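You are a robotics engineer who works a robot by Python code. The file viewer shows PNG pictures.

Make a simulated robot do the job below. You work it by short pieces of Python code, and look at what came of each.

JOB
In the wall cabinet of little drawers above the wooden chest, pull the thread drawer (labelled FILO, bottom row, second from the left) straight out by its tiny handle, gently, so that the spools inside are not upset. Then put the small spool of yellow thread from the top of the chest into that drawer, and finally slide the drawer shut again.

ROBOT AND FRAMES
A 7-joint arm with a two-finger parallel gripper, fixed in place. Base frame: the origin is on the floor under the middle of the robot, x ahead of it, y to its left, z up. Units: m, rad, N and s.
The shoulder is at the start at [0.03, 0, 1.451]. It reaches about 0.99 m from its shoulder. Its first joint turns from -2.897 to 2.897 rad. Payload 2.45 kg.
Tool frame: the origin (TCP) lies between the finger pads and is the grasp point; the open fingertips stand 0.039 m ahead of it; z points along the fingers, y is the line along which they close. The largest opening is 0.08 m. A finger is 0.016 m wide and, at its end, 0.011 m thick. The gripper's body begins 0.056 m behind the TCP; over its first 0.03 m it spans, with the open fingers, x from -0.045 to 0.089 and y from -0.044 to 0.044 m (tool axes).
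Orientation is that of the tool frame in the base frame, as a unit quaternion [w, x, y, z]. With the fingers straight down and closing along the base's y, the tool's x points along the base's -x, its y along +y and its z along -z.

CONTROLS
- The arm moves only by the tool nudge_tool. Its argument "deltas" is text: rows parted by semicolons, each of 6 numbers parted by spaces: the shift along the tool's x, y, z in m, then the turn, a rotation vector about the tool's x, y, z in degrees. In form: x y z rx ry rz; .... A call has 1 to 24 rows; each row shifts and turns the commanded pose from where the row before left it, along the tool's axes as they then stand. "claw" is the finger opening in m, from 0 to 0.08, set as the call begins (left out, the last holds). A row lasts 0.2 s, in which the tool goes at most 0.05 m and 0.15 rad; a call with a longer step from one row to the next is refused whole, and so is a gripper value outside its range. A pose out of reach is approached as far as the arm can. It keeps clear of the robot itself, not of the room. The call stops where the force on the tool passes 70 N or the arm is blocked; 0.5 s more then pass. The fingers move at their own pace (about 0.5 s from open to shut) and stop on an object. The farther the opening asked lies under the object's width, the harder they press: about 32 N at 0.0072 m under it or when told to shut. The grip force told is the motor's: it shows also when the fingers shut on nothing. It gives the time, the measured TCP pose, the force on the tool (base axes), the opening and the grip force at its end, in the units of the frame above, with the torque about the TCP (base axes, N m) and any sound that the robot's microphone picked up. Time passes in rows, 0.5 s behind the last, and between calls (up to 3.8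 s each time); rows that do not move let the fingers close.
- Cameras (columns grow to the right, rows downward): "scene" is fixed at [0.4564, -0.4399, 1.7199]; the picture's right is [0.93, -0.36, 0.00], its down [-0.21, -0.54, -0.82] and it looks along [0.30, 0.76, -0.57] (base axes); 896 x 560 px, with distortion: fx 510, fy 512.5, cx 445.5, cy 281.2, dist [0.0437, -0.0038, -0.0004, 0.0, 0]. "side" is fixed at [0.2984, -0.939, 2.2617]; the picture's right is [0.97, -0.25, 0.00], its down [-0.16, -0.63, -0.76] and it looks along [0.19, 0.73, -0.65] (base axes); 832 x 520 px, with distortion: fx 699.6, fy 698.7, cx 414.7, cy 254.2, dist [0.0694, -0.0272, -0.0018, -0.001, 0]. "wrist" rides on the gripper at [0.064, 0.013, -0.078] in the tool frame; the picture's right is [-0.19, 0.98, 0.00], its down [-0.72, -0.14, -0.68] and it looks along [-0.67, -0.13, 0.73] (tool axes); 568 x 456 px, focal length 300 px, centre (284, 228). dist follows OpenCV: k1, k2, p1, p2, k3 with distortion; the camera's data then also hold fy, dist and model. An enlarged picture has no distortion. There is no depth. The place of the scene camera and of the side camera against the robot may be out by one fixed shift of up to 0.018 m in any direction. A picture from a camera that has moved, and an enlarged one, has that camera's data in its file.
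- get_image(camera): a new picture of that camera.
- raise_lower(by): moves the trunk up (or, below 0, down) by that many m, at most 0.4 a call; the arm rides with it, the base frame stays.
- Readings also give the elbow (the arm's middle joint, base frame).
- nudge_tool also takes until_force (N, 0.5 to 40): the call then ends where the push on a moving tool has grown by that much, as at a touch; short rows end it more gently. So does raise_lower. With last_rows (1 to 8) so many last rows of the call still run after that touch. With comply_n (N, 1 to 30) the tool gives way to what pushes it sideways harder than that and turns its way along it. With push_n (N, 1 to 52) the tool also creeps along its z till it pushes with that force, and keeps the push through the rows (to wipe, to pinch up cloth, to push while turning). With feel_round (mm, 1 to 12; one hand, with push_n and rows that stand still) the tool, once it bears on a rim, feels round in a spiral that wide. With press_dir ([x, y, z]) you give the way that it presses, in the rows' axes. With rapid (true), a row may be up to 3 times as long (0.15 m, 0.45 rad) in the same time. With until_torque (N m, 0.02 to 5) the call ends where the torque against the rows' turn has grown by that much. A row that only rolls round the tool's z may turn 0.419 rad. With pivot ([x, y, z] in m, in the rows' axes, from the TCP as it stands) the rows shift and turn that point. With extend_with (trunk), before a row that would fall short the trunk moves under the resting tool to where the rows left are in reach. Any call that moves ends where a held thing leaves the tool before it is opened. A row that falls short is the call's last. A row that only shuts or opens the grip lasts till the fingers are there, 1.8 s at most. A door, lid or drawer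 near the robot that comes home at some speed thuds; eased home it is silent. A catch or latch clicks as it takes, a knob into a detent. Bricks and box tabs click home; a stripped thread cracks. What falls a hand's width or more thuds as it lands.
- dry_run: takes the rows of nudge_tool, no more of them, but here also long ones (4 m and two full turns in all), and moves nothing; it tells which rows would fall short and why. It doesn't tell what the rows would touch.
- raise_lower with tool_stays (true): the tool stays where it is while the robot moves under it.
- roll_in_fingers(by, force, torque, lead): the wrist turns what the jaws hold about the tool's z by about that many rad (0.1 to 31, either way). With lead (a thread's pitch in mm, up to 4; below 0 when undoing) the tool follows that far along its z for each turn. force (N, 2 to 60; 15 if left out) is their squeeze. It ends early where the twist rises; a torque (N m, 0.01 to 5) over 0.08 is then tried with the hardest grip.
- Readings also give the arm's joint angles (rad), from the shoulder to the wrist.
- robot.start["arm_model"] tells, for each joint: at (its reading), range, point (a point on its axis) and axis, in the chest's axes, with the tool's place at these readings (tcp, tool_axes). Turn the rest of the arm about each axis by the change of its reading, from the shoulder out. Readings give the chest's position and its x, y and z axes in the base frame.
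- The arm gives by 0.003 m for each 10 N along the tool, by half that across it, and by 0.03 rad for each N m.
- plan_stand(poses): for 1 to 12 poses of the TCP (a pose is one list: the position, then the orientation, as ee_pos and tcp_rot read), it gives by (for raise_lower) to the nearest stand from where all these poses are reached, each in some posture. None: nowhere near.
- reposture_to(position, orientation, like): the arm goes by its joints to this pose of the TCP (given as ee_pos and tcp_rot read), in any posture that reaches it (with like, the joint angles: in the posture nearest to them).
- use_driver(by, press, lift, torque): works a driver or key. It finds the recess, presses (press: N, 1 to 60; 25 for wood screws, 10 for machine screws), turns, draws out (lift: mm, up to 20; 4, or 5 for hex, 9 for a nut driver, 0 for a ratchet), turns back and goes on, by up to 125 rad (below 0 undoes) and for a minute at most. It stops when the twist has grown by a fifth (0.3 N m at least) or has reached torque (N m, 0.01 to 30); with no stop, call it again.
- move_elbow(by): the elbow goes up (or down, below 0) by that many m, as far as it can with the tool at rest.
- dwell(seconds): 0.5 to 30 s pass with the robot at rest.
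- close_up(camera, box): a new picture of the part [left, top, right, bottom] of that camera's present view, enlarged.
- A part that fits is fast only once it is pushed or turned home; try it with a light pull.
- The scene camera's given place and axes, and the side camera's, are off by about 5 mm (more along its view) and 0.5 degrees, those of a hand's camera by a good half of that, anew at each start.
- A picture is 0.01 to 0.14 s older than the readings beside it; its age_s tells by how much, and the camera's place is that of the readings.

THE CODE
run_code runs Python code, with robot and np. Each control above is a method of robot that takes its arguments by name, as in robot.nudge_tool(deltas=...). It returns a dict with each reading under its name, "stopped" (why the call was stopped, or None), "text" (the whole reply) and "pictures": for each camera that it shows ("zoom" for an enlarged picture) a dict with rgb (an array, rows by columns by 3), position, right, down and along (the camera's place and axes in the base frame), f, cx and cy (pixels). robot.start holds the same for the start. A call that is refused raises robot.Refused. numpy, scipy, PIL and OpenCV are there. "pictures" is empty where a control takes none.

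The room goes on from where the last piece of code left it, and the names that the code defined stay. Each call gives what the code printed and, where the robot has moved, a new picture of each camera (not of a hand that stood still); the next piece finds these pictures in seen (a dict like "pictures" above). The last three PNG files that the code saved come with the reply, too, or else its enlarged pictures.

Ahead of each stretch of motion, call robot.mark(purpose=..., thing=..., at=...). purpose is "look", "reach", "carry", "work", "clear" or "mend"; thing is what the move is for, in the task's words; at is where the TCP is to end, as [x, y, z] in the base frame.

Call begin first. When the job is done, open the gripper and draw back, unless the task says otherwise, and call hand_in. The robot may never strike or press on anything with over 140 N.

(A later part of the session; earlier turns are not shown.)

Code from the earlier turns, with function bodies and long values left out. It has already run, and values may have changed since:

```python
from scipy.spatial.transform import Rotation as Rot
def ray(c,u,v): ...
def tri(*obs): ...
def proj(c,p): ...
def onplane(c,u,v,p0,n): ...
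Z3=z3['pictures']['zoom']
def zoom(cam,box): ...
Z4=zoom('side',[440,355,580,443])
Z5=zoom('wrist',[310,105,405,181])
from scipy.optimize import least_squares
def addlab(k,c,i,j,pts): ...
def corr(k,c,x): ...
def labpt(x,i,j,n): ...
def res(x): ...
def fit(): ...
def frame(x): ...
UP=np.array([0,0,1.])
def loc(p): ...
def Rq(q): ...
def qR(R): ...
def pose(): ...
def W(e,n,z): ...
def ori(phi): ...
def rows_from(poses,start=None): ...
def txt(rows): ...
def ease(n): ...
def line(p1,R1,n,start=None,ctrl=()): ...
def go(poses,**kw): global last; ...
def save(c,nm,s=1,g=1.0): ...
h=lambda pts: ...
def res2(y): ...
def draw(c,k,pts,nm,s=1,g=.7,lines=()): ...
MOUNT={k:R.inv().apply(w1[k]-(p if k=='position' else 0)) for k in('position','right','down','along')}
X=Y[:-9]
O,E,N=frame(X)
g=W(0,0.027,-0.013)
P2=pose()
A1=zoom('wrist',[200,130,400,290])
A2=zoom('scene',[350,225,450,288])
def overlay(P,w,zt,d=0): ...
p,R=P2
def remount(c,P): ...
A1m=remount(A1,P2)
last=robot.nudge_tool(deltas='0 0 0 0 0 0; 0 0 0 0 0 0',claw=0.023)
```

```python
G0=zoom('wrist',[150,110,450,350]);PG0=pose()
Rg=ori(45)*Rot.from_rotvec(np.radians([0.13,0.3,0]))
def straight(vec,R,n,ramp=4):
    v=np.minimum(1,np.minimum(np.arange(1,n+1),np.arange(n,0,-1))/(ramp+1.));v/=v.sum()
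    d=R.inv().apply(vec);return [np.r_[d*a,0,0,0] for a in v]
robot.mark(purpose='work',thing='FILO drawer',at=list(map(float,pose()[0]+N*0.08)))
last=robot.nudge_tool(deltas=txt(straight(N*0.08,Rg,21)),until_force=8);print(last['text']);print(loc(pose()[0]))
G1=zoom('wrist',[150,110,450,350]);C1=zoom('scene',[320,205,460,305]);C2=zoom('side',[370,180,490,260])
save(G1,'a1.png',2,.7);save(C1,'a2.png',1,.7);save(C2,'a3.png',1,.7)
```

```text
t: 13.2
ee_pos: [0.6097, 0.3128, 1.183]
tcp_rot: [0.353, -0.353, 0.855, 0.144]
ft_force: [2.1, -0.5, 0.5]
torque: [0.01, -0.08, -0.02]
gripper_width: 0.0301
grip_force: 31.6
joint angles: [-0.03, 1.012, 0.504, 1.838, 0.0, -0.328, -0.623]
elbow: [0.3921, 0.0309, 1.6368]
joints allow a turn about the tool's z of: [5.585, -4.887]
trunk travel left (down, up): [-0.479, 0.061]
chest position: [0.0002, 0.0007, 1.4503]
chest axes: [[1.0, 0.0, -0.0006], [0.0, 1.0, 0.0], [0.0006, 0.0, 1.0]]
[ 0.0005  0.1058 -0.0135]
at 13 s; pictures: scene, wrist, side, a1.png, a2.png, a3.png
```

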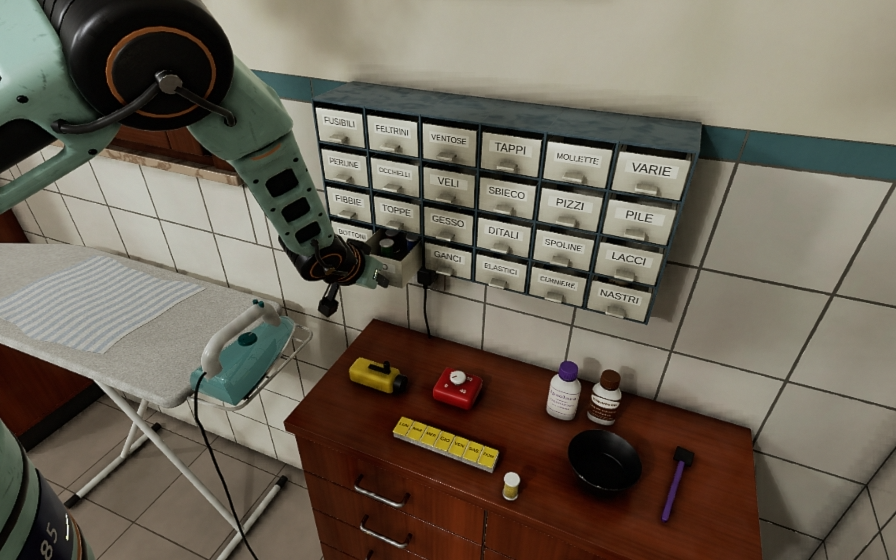

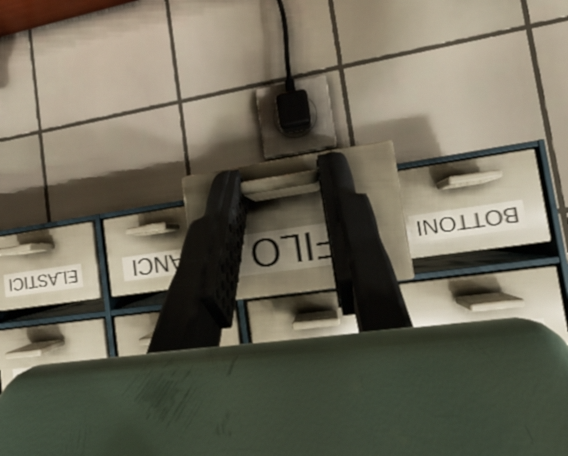

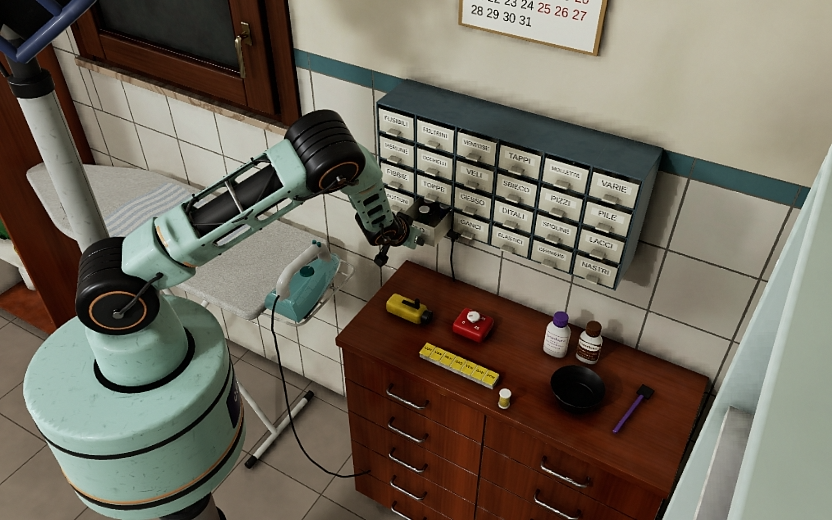

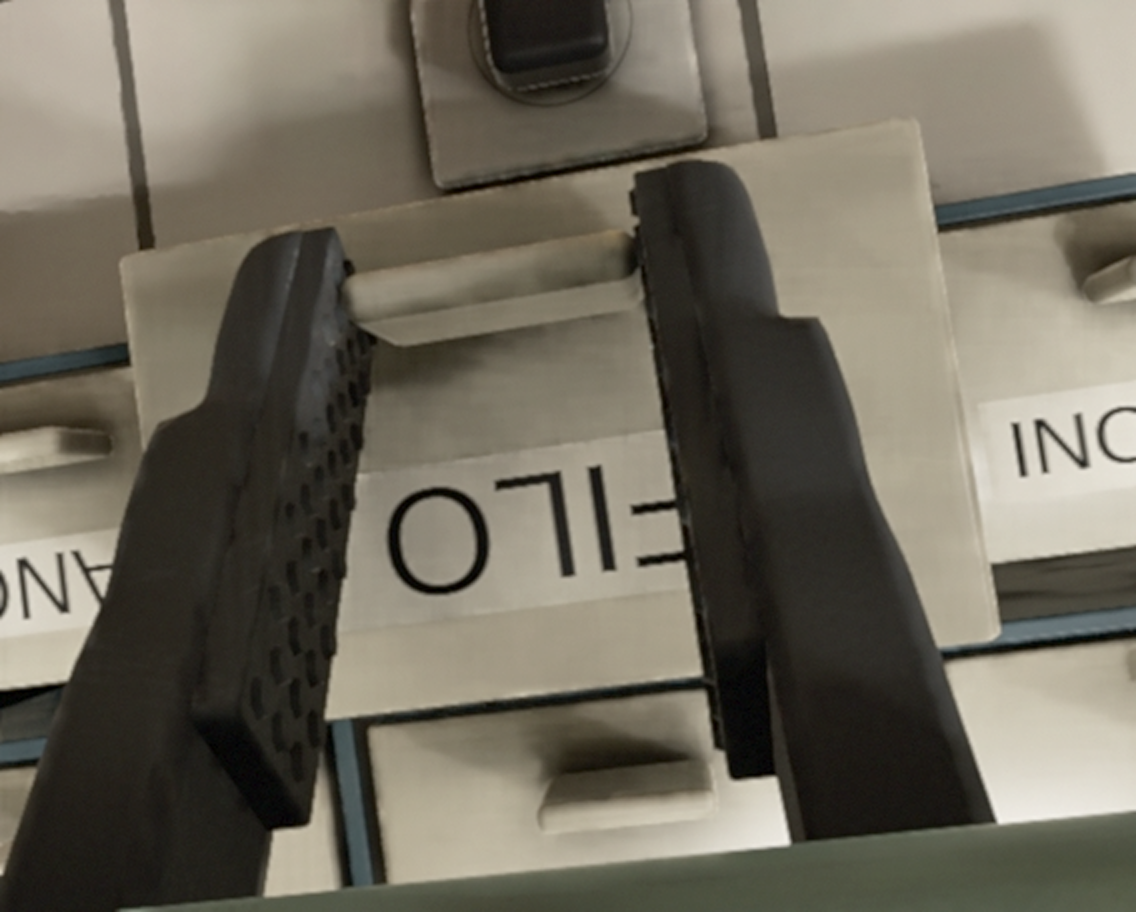

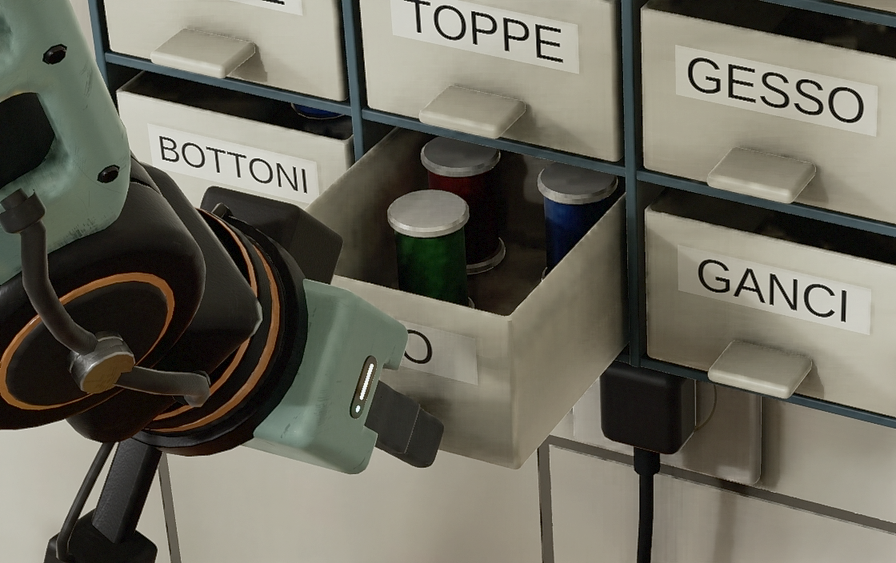

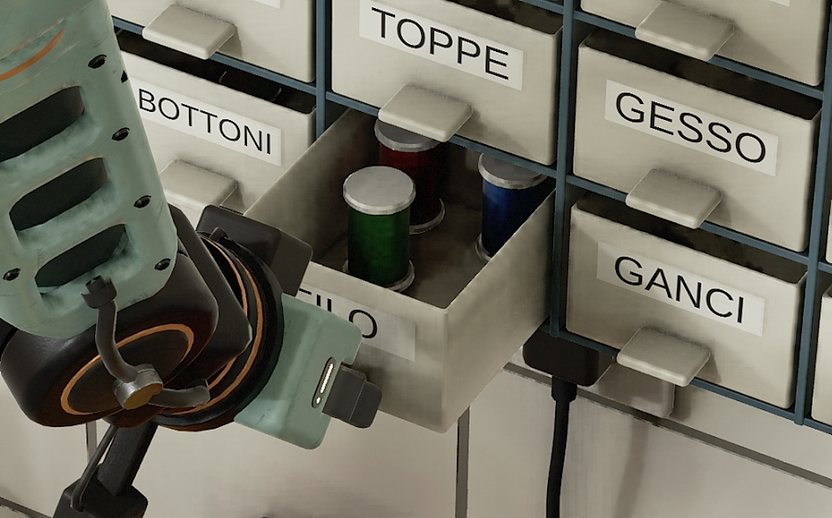

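```python
k1=corr('scene',C1,X);k2=corr('side',C2,X)
for nm,a,b in [('green',(428,210),(379,187)),('red',(460,153),None),('blue',(577,180),(512,163)),('rimFR',(510,317),(444,309)),('botFR',(517,468),(443,432))]:
    if b: 
        t,e=tri((k1,*a),(k2,*b));print(nm,'tri',loc(t),e)
    for z in (.005,.01,.02): print('   ',z,loc(onplane(k1,*a,W(0,0,z),UP)),loc(onplane(k2,*b,W(0,0,z),UP)) if b else '')
print('green base',loc(onplane(k2,379,269,W(0,0,-.035),UP)),'red base',loc(onplane(k1,468,254,W(0,0,-.035),UP)))
print('dia',81/C1['f']*((W(0,.045,.008)-k1['position'])@k1['along']))
for uv in [(510,317),(517,468),(626,193),(628,346)]: print(loc(onplane(k1,*uv,W(.0475,0,0),E)))
D1=zoom('scene',[360,220,430,264]);D2=zoom('side',[400,190,460,232]);save(D1,'a1.png',1,.55);save(D2,'a2.png',1,.55)
```

```text
green tri [-0.0204  0.0097  0.0064] [0.0, 0.0]
    0.005 [-0.0216  0.0077  0.005 ] [-0.0213  0.0081  0.005 ]
    0.01 [-0.0172  0.015   0.01  ] [-0.018   0.0139  0.01  ]
    0.02 [-0.0084  0.0298  0.02  ] [-0.0115  0.0254  0.02  ]
    0.005 [-0.0304 -0.0321  0.005 ] 
    0.01 [-0.026  -0.0244  0.01  ] 
    0.02 [-0.017  -0.0089  0.02  ] 
blue tri [ 0.0159 -0.0315  0.005 ] [0.0004, 0.0004]
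    0.005 [ 0.0163 -0.0316  0.005 ] [ 0.0156 -0.0313  0.005 ]
    0.01 [ 0.0203 -0.0239  0.01  ] [ 0.0186 -0.0253  0.01  ]
    0.02 [ 0.0283 -0.0084  0.02  ] [ 0.0248 -0.0135  0.02  ]
rimFR tri [0.0444 0.0737 0.0167] [0.0005, 0.0005]
    0.005 [0.0359 0.0573 0.005 ] [0.037  0.0611 0.005 ]
    0.01 [0.0397 0.0642 0.01  ] [0.04   0.0666 0.01  ]
    0.02 [0.0473 0.0779 0.02  ] [0.046  0.0776 0.02  ]
botFR tri [ 0.0459  0.076  -0.0404] [0.0, 0.0]
    0.005 [0.0768 0.1317 0.005 ] [0.0714 0.1233 0.005 ]
    0.01 [0.0802 0.1379 0.01  ] [0.0742 0.1285 0.01  ]
    0.02 [0.0871 0.1501 0.02  ] [0.0798 0.1389 0.02  ]
green base [-0.0209  0.0081 -0.035 ] red base [-0.0281 -0.0294 -0.035 ]
dia 0.026927541213620725
[0.0475 0.0782 0.0202]
[ 0.0475  0.0789 -0.038 ]
[ 0.0475 -0.0069  0.0202]
[ 0.0475 -0.0054 -0.0408]
at 13 s; pictures: a1.png, a2.png
```

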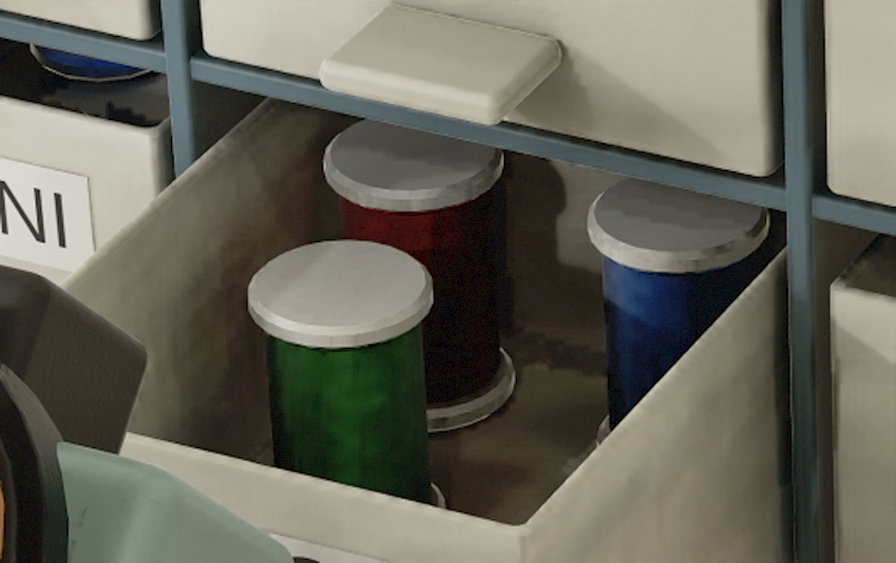

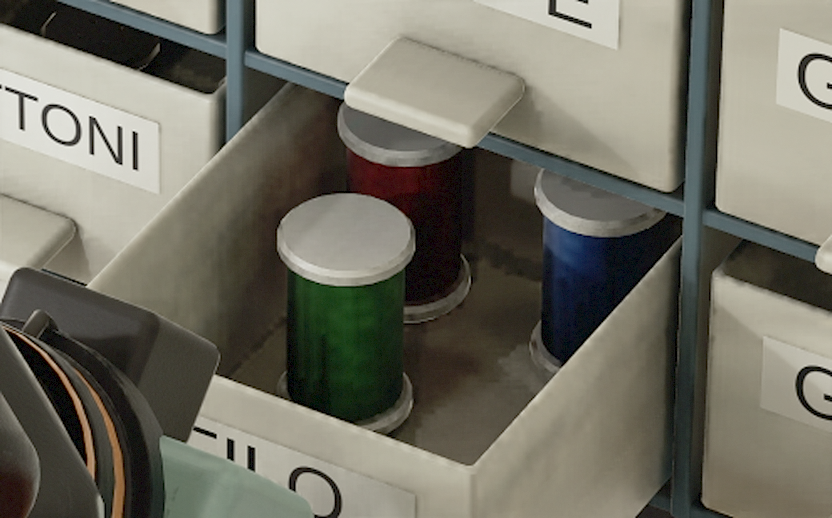

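```python
last=robot.dwell(seconds=0.6);print(last['text']);f=np.array(last['mean force']);print(f@E,f@N,f[2],loc(pose()[0]))
sp=X[29:32].copy();print('spool top',sp,loc(sp))
c3=corr('scene',Z3,X);c4=corr('side',Z4,X)
def ring(c,r,n=32): return [c+r*np.array([np.cos(a),np.sin(a),0]) for a in np.linspace(0,2*np.pi,n,endpoint=False)]
L=[ring(sp-UP*.001,.0138),ring(sp-UP*.043,.0138)]
draw(Z3,'scene',[],'d1.png',1,.8,L);draw(Z5,'wrist',[],'d2.png',2,.8,L)
```

```text
t: 13.8
ee_pos: [0.6097, 0.3128, 1.183]
tcp_rot: [0.353, -0.353, 0.855, 0.144]
ft_force: [1.1, -0.9, -0.1]
mean force: [1.25, -0.77, -0.04]
torque: [0.04, -0.04, -0.03]
gripper_width: 0.0301
grip_force: 31.1
joint angles: [-0.03, 1.012, 0.504, 1.838, 0.0, -0.328, -0.623]
elbow: [0.3921, 0.0309, 1.6368]
trunk travel left (down, up): [-0.479, 0.061]
chest position: [0.0002, 0.0007, 1.4503]
chest axes: [[1.0, 0.0, -0.0005], [0.0, 1.0, 0.0], [0.0005, 0.0, 1.0]]
1.4282452366964333 -0.33987577709208555 -0.04 [ 0.0005  0.1058 -0.0135]
spool top [0.7638 0.0177 0.9076] [ 0.3181  0.2055 -0.2889]
at 14 s; pictures: scene, wrist, side, d1.png, d2.png
```

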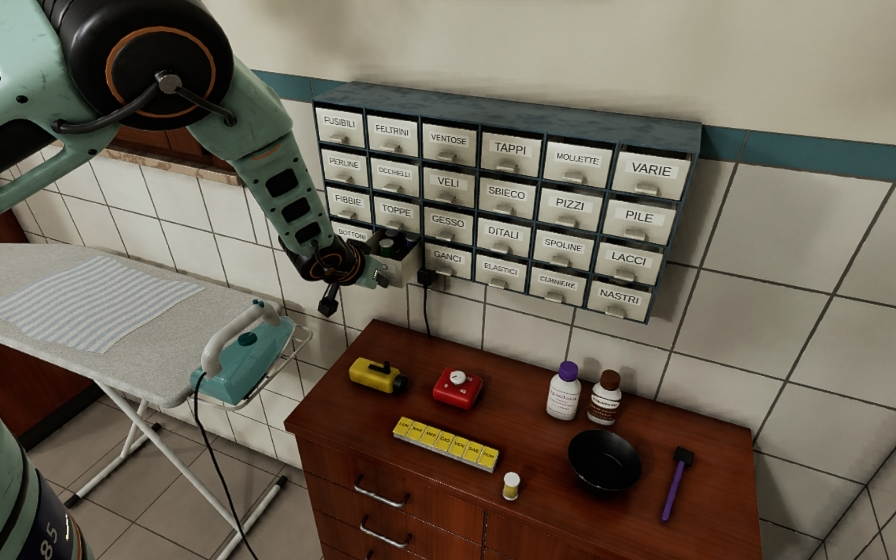

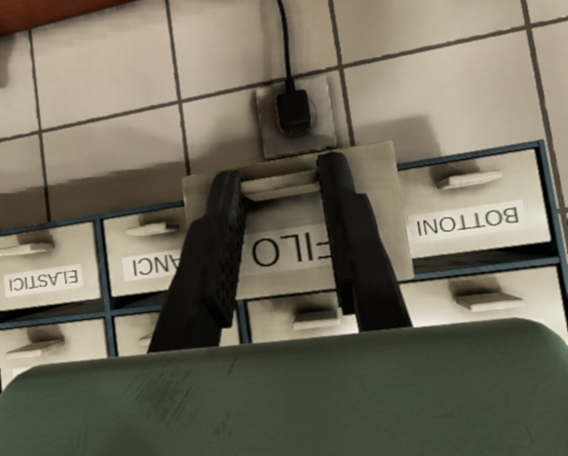

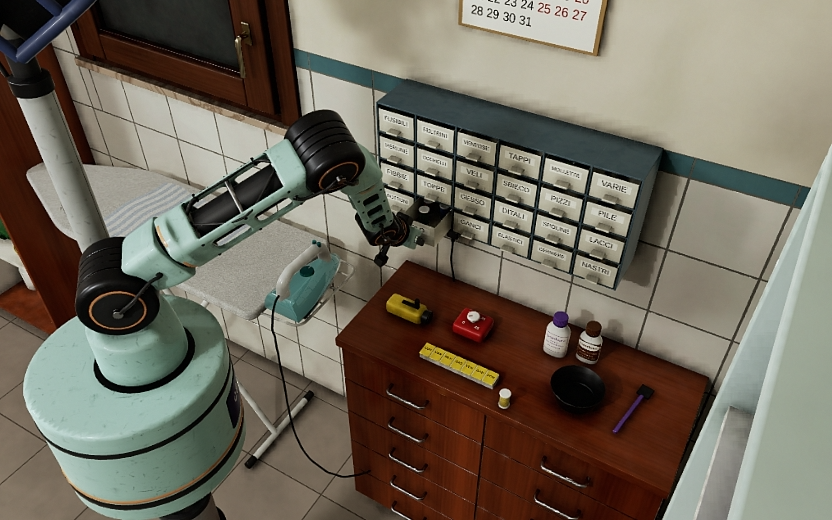

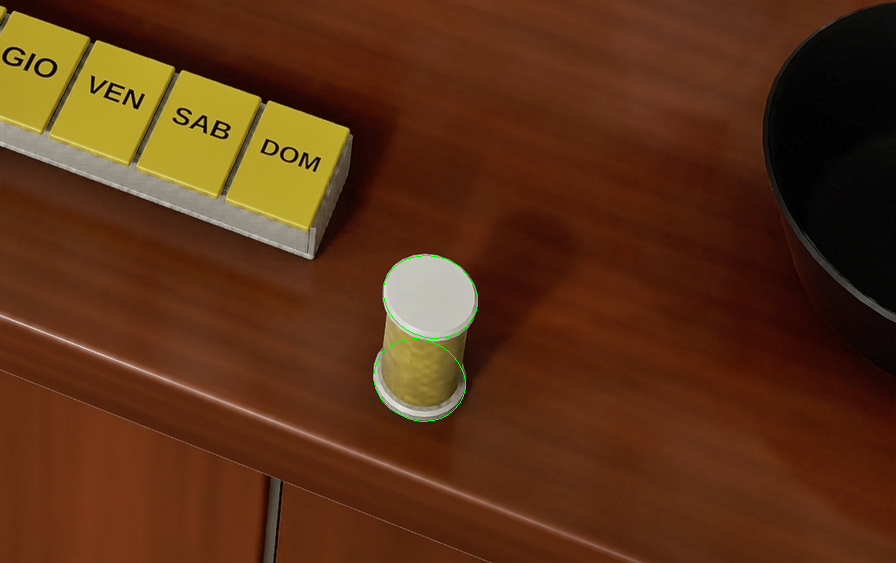

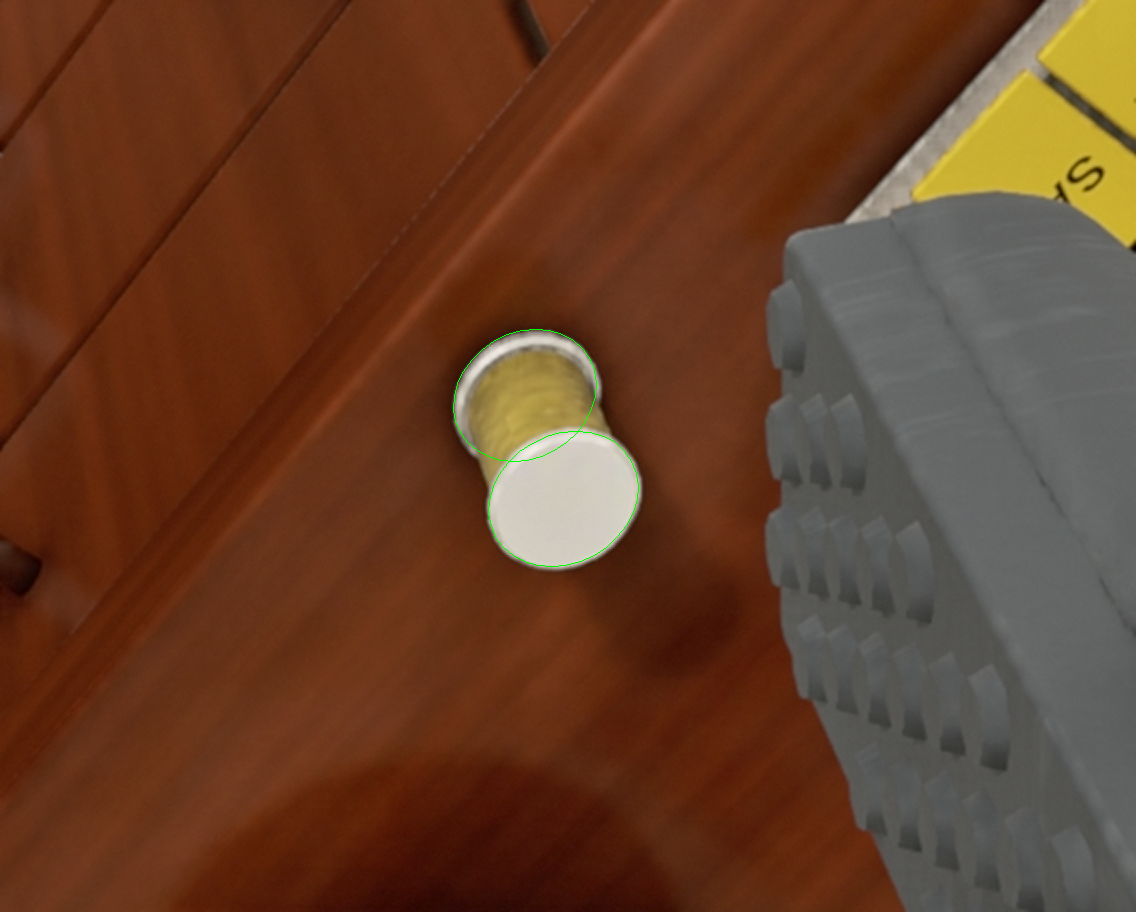

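```python
PHI=26
gs=sp+N*0.003-UP*0.001
pre=gs-ori(PHI).apply([0,0,0.055])
ps=line(pre,ori(PHI),20,ctrl=[W(0,.17,-.005),W(0,.23,0),W(.318,.28,-.12)])
for p_,_ in ps[:6]:print(loc(p_))
t=robot.dry_run(deltas=txt(rows_from(ps+[(gs,ori(PHI))])))['text'];print(t)
assert 'every row is in reach' in t
robot.mark(purpose='clear',thing='handle of the FILO drawer',at=list(map(float,pose()[0])))
last=robot.nudge_tool(deltas='0 0 0 0 0 0',claw=0.039);print(last['gripper_width'],last['ft_force'])
assert last['gripper_width']>0.036
robot.mark(purpose='reach',thing='small spool of yellow thread',at=list(map(float,gs)))
r=go(line(pre,ori(PHI),20,ctrl=[W(0,.17,-.005),W(0,.23,0),W(.318,.28,-.12)]))
P3=pose()
H1=zoom('wrist',[170,30,420,230]);H2=zoom('scene',[440,410,590,510]);C1=zoom('scene',[320,205,460,305]);C2=zoom('side',[370,180,490,260])
L=[ring(sp-UP*.001,.014),ring(sp-UP*.041,.014)]
draw(H1,'wrist',[],'d1.png',2,.8,L);draw(H2,'scene',[],'d2.png',1,.7,L+overlay(P3,.041,.0258)[:2]);save(C2,'d3.png',1,.7)
```

```text
[ 0.0005  0.1093 -0.0131]
[ 0.0006  0.1191 -0.0119]
[ 0.002   0.1347 -0.0106]
[ 0.0081  0.1544 -0.0109]
[ 0.0221  0.1746 -0.0148]
[ 0.0431  0.1923 -0.0224]
every row is in reach
0.0392 [-0.6, -0.3, 0.2]
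t: 19.2
ee_pos: [0.7426, -0.0027, 0.955]
tcp_rot: [0.21, -0.373, 0.9, 0.087]
ft_force: [0.5, -0.7, 0.7]
torque: [0.0, -0.01, -0.02]
gripper_width: 0.0392
grip_force: 0.0
joint angles: [0.384, 1.62, 0.576, 1.004, -0.4, 0.374, -0.883]
elbow: [0.4121, -0.1315, 1.399]
joints allow a turn about the tool's z of: [4.712, -2.443]
trunk travel left (down, up): [-0.479, 0.061]
chest position: [0.0, -0.0, 1.4486]
chest axes: [[1.0, 0.0, -0.0004], [0.0, 1.0, 0.0], [0.0004, 0.0, 1.0]]
loc [ 0.3176  0.2348 -0.2415]
at 19 s; pictures: scene, wrist, side, d1.png, d2.png, d3.png
```

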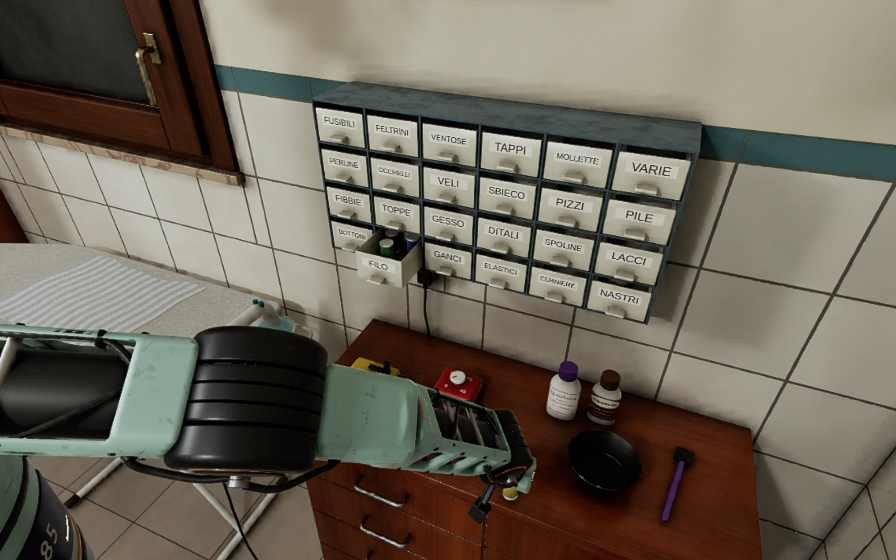

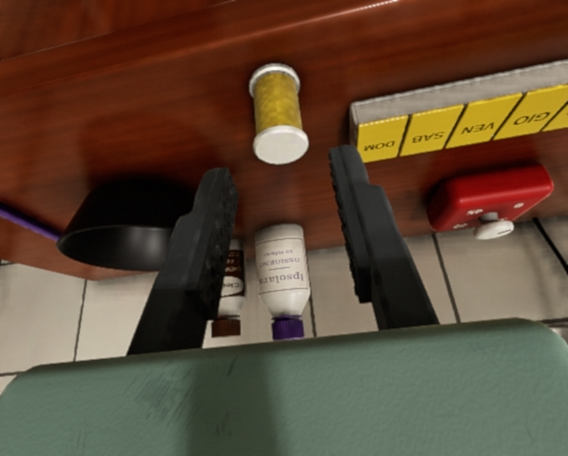

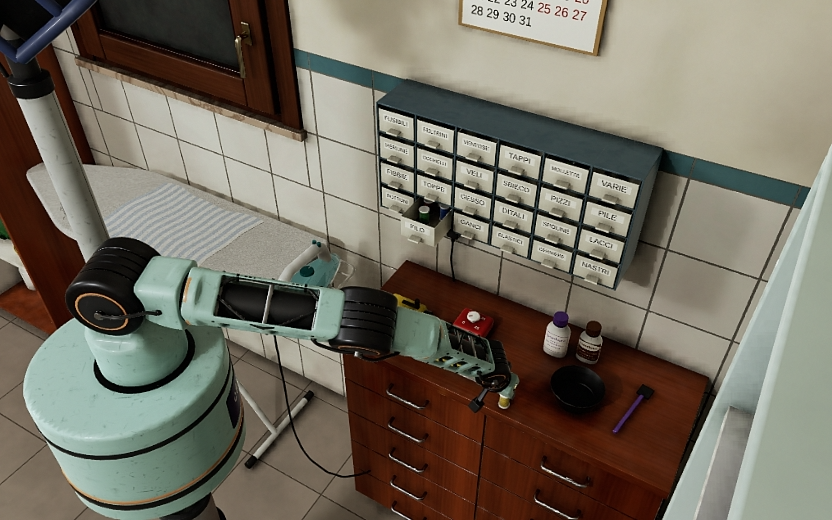

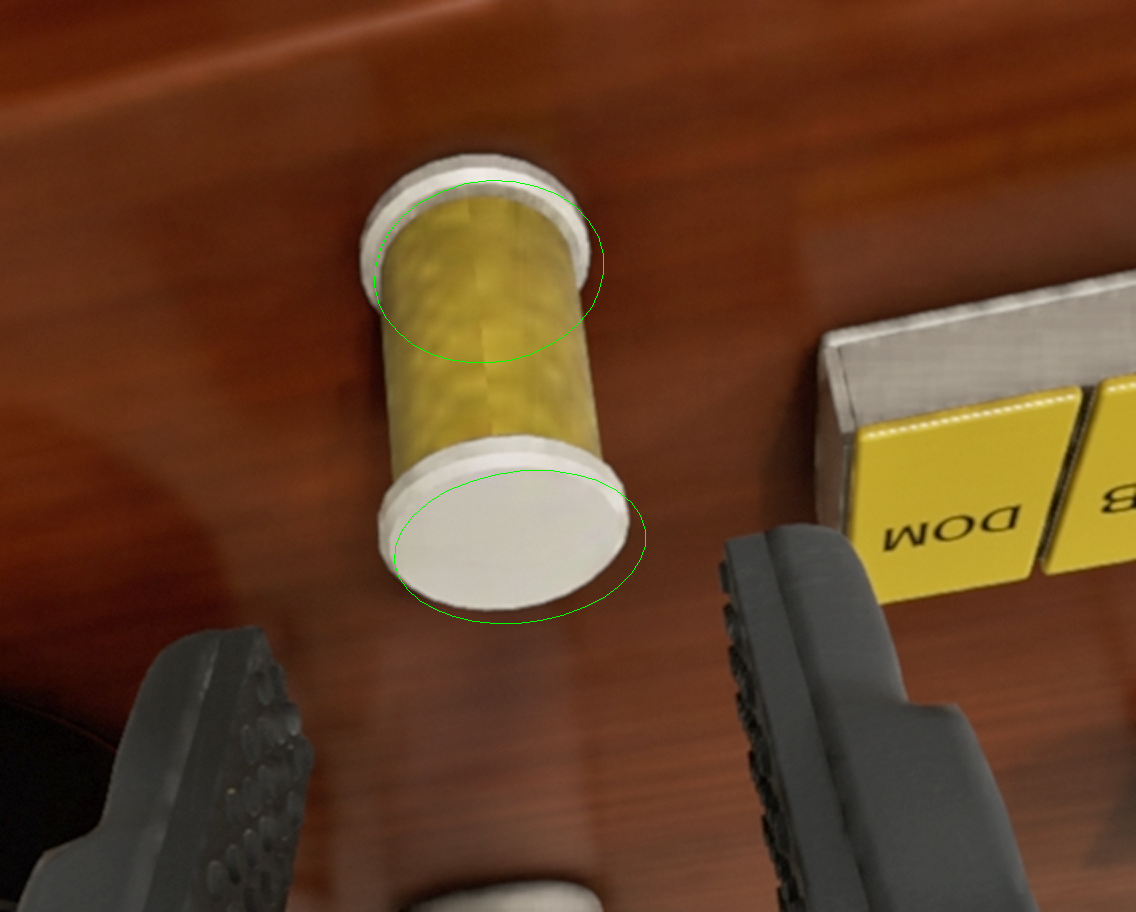

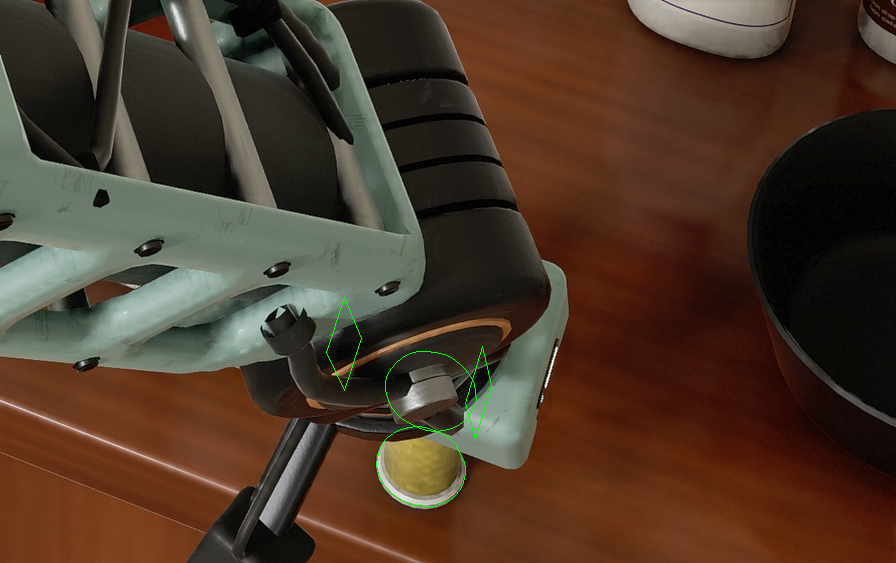

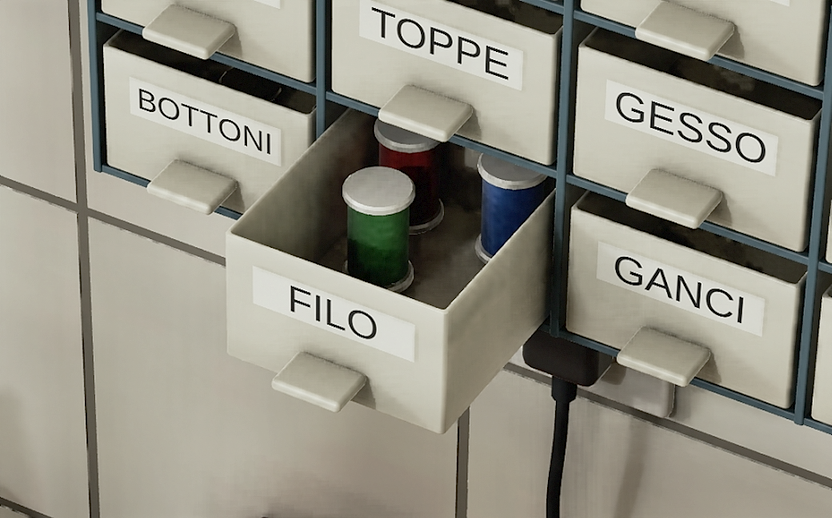

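```python
Hm=remount(H1,P3);hc=corr('wrist',Hm,X)
t,e=tri((hc,503.5/2,522.5/2),(c3,430,297));print(loc(t),e)
def bbox(c,cen,zs):
    q=np.array([proj(c,p) for z in zs for p in ring(cen+UP*z,.014,90)])*2;return np.r_[q.min(0),q.max(0)]
def rs(c):
    a=bbox(hc,c,(-.0005,-.0025));b=bbox(hc,c,(-.0395,-.0415))
    return np.r_[a-[378,435,629,610],b[:3]-[360,153,591]]
s=least_squares(rs,sp,x_scale=.01);print(loc(s.x),s.fun,loc(sp));sp2=s.x
print(np.degrees((ori(PHI).inv()*P3[1]).as_rotvec()))
print('pill corner',loc(onplane(hc,822/2,340/2,sp2-UP*.042,UP)),loc(onplane(hc,848/2,432/2,sp2-UP*.022,UP)))
```

```text
[ 0.3183  0.2036 -0.2938] [0.0006, 0.0006]
[ 0.3188  0.2051 -0.2907] [-1.9113  0.1294  1.5381 -1.5673 -0.6619  1.3183  1.0812] [ 0.3181  0.2055 -0.2889]
[-0.0147 -0.2666 -0.0378]
pill corner [ 0.2762  0.1786 -0.3327] [ 0.2765  0.1842 -0.3127]
at 19 s; pictures: none, as the robot has not moved
```

```python
sp2=W(.3187,.2048,-.2912)
gs=sp2+N*0.003-UP*0.001
robot.mark(purpose='reach',thing='small spool of yellow thread',at=list(map(float,gs)))
r=go(line(gs,ori(PHI),6))
P4=pose()
H3=zoom('wrist',[170,90,420,290])
L=[ring(sp2-UP*.001,.014),ring(sp2-UP*.041,.014)]
draw(remount(H3,P4),'wrist',[],'d1.png',2,.8,L+overlay(P4,.041,.0258)[:2])
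```

```text
t: 20.9
ee_pos: [0.7618, 0.0166, 0.9057]
tcp_rot: [0.206, -0.373, 0.901, 0.084]
ft_force: [0.3, -0.1, 0.3]
torque: [0.0, 0.01, 0.01]
gripper_width: 0.0392
grip_force: 0.0
joint angles: [0.286, 1.805, 0.627, 0.686, -0.389, 0.485, -0.946]
elbow: [0.4063, -0.0864, 1.3244]
joints allow a turn about the tool's z of: [4.538, -2.269]
trunk travel left (down, up): [-0.479, 0.061]
chest position: [-0.0001, -0.0002, 1.4486]
chest axes: [[1.0, 0.0, -0.0004], [0.0, 1.0, 0.0001], [0.0004, -0.0001, 1.0]]
loc [ 0.3175  0.2076 -0.2908]
at 21 s; pictures: scene, wrist, side, d1.png
```

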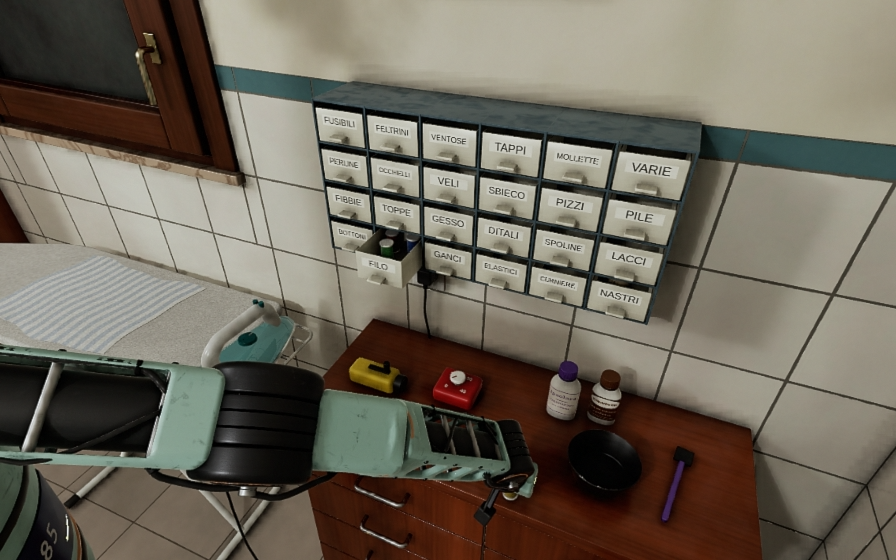

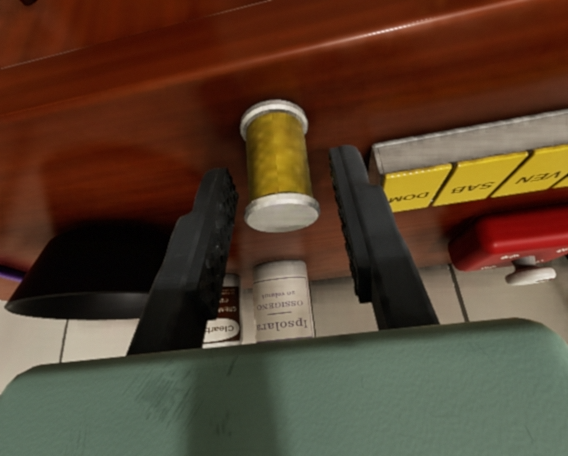

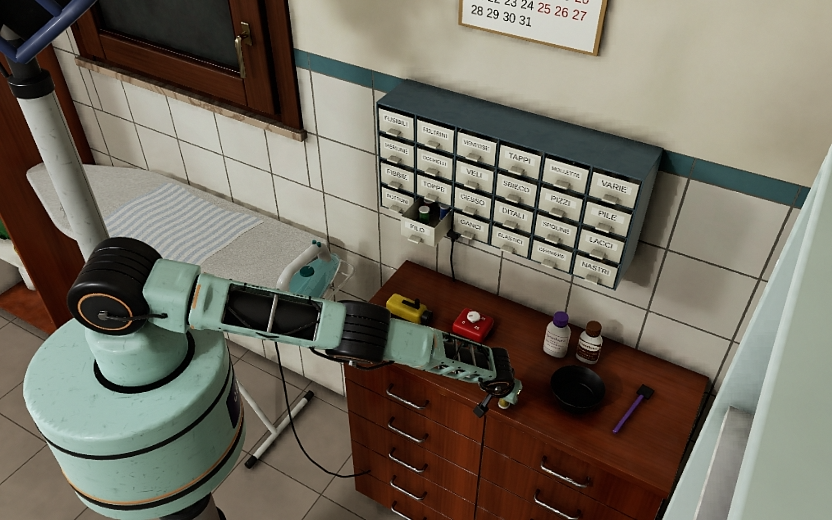

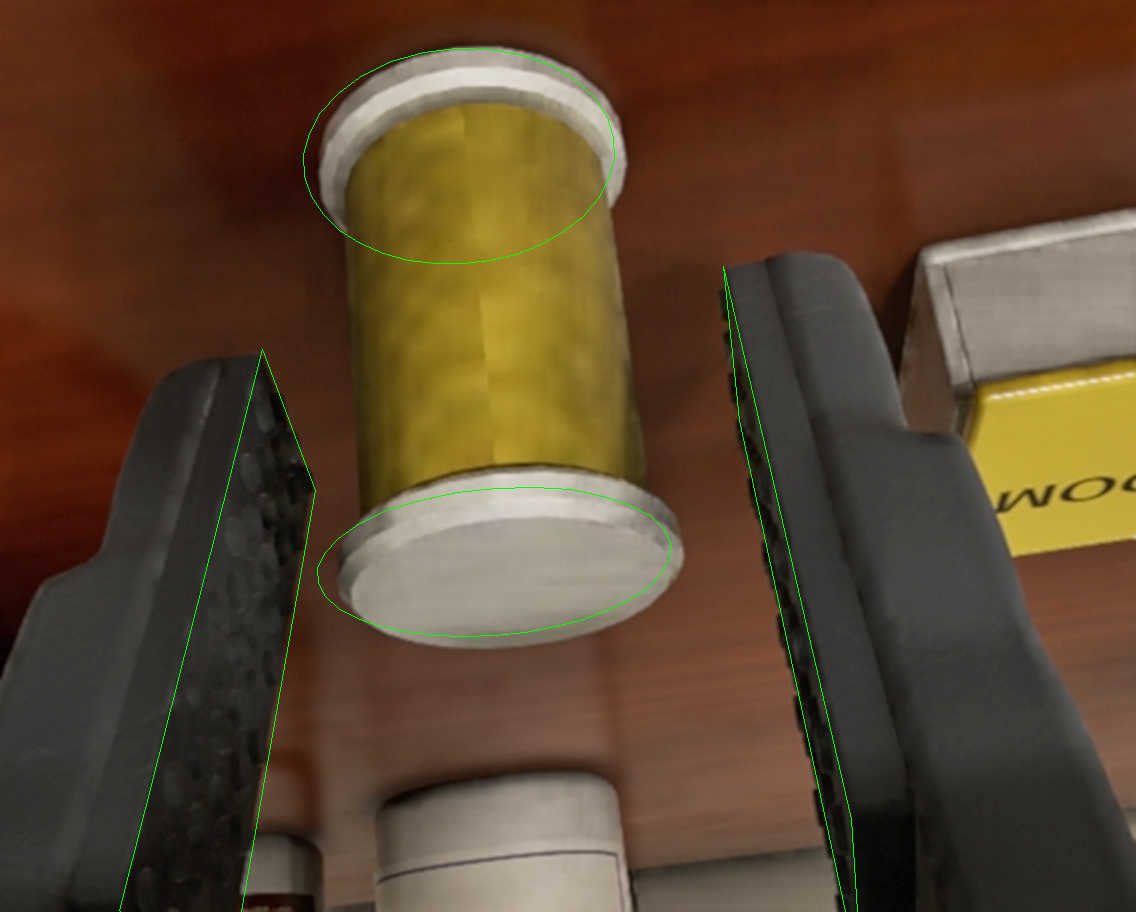

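```python
last=robot.nudge_tool(deltas='0 0 0 0 0 0; 0 0 0 0 0 0',claw=0.022);print(last['text'])
P5=pose();print(loc(P5[0]))
H4=zoom('wrist',[170,90,420,290]);save(H4,'a1.png',2,.8)
C1=zoom('scene',[320,205,460,305]);C2=zoom('side',[370,180,490,260])
def drw(d): return [[W(-.0475,d,z),W(.0475,d,z),W(.0475,0,z),W(-.0475,0,z)] for z in (.02,-.039)]+overlay(P5,0,0,d)[2:]+[ring(W(-.0204,d-.0695,.005),.014)]
draw(C1,'scene',[],'d2.png',1,.7,drw(.079));draw(C2,'side',[],'d3.png',1,.7,drw(.079))
```

```text
t: 21.8
ee_pos: [0.7621, 0.0155, 0.9036]
tcp_rot: [0.206, -0.373, 0.901, 0.085]
ft_force: [-0.5, -0.7, -0.1]
mean force: [0.23, -0.29, -0.07]
torque: [0.01, -0.02, 0.01]
gripper_width: 0.0279
grip_force: 18.8
joint angles: [0.284, 1.808, 0.628, 0.679, -0.387, 0.489, -0.948]
elbow: [0.4085, -0.0867, 1.3247]
joints allow a turn about the tool's z of: [4.538, -2.269]
trunk travel left (down, up): [-0.479, 0.061]
chest position: [0.0, -0.0001, 1.4486]
chest axes: [[1.0, 0.0, -0.0004], [0.0, 1.0, 0.0], [0.0004, 0.0, 1.0]]
[ 0.3185  0.2082 -0.2929]
at 22 s; pictures: scene, wrist, side, a1.png, d2.png, d3.png
```

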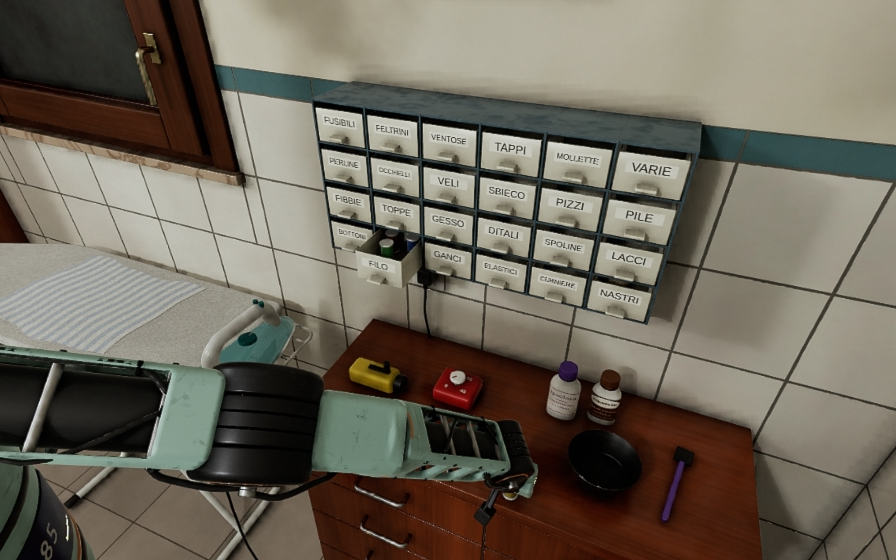

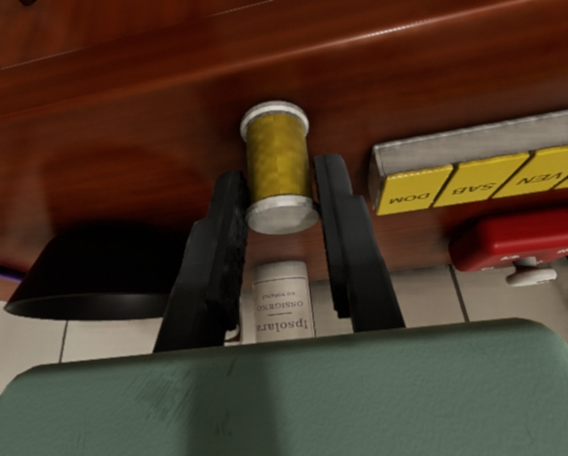

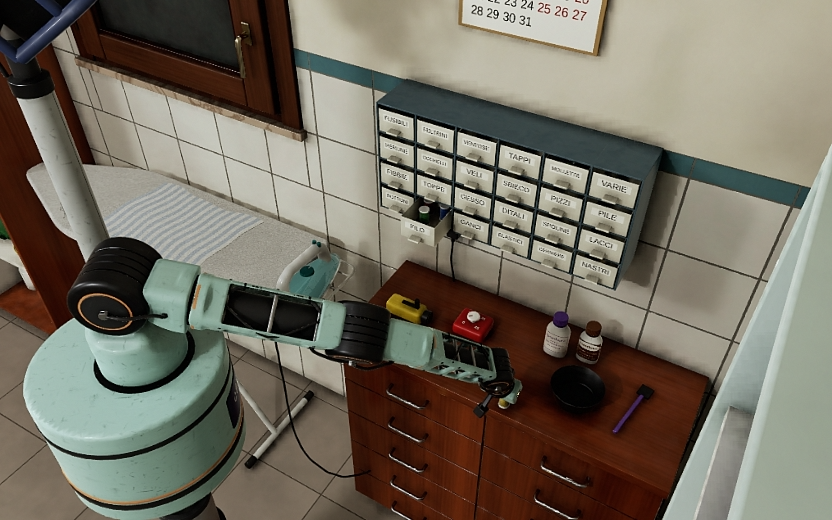

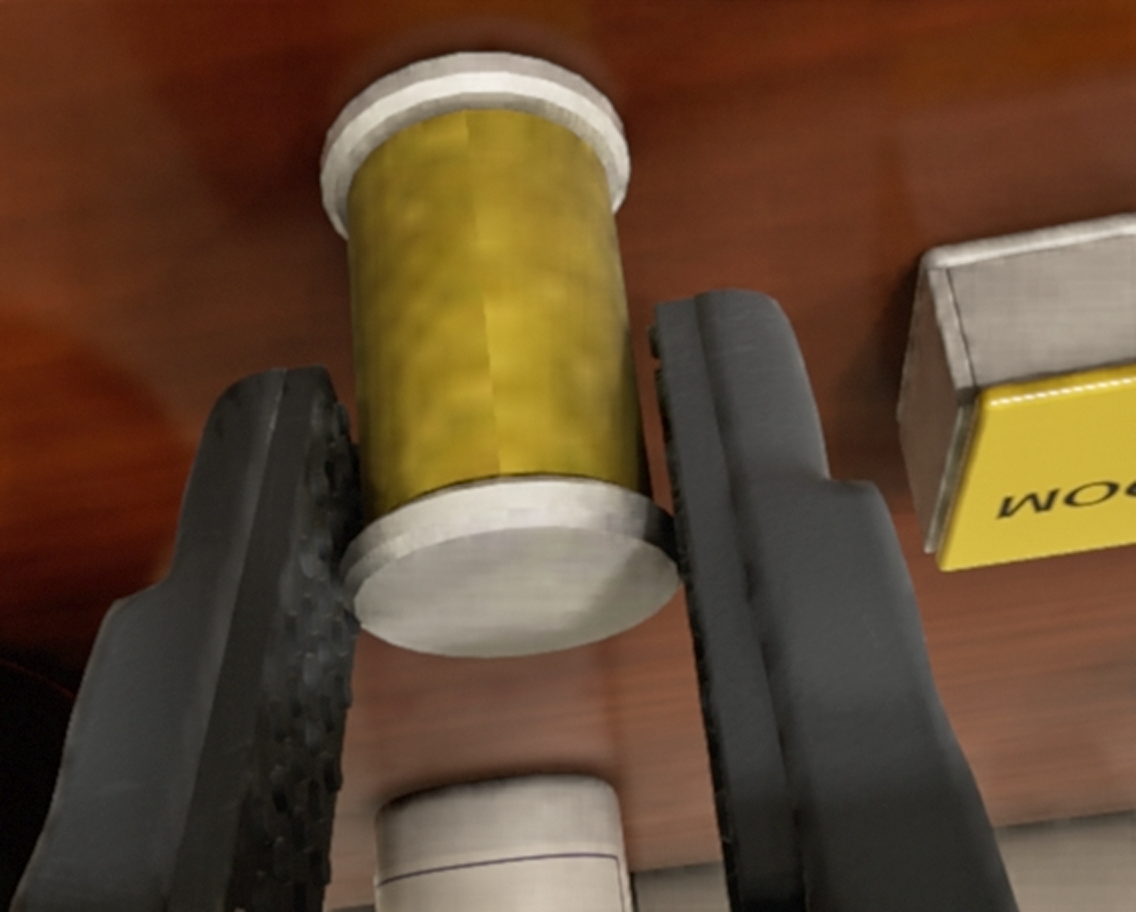

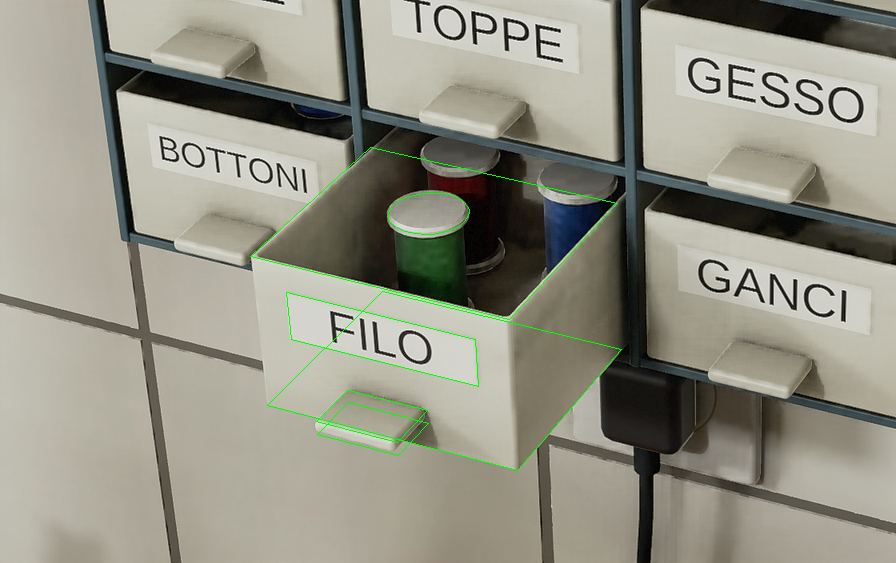

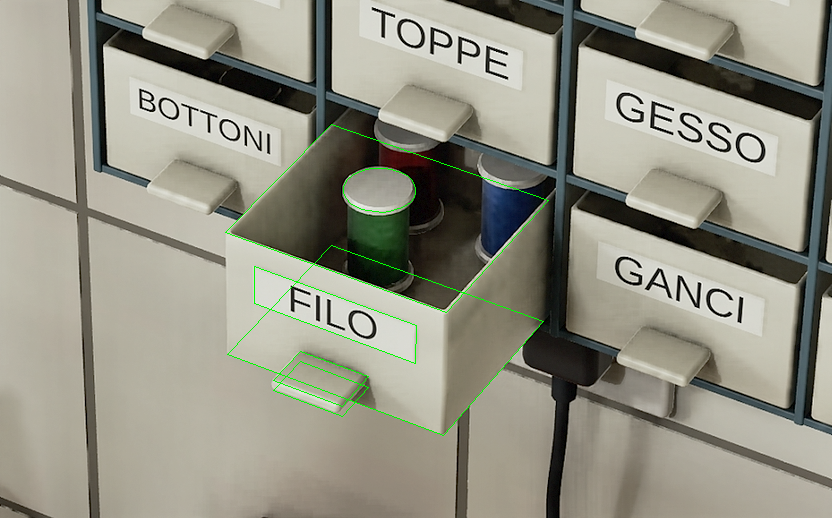

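```python
above=W(.003,.053,.074)
ps=line(above,ori(PHI),22,ctrl=[W(.3185,.215,-.13),W(.05,.22,.11),W(.003,.065,.115)])
for p_,_ in ps[-10:]:print(loc(p_))
rr=np.array(rows_from(ps));print(np.linalg.norm(rr[:,:3],axis=1).max())
for p_,_ in ps:
    e,n,z=loc(p_)
    if abs(e)<.09 and n<.135: assert z>.072,(e,n,z)
t=robot.dry_run(deltas=txt(rows_from(ps+[(W(.003,.052,.004),ori(PHI))])))['text'];print(t)
assert 'every row is in reach' in t
robot.mark(purpose='carry',thing='small spool of yellow thread',at=list(map(float,W(.003,.052,.0045))))
r=go(ps)
P6=pose()
H5=zoom('wrist',[170,90,420,290]);save(H5,'a1.png',2,.8)
C1=zoom('scene',[300,170,480,300]);C2=zoom('side',[360,160,490,255])
p=P6[0];L=[ring(p-N*.004+UP*z,.014) for z in(0,-.04)]+[ring(W(.003,.048,.02),.014)]
draw(C1,'scene',[],'d2.png',1,.7,L);draw(C2,'side',[],'d3.png',1,.7,L)
```

```text
[0.1319 0.1746 0.012 ]
[0.1058 0.162  0.0357]
[0.0808 0.1471 0.0561]
[0.0578 0.1301 0.0725]
[0.0379 0.1116 0.084 ]
[0.0219 0.0924 0.09  ]
[0.0108 0.0745 0.0899]
[0.0049 0.0609 0.0844]
[0.0031 0.0543 0.0772]
[0.003 0.053 0.074]
0.03946019294723746
every row is in reach
t: 26.9
ee_pos: [0.6509, 0.3491, 1.271]
tcp_rot: [0.209, -0.371, 0.9, 0.088]
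ft_force: [-0.9, -0.8, 0.1]
torque: [0.01, 0.05, -0.03]
gripper_width: 0.0279
grip_force: 18.8
joint angles: [-0.281, 0.871, 0.297, 1.496, -0.19, 0.37, -0.194]
elbow: [0.3479, 0.104, 1.6867]
joints allow a turn about the tool's z of: [4.189, -3.491]
trunk travel left (down, up): [-0.479, 0.061]
chest position: [-0.0001, -0.0, 1.4486]
chest axes: [[1.0, 0.0001, -0.0003], [-0.0001, 1.0, -0.0001], [0.0003, 0.0001, 1.0]]
loc [0.0039 0.051  0.0745]
at 27 s; pictures: scene, wrist, side, a1.png, d2.png, d3.png
```

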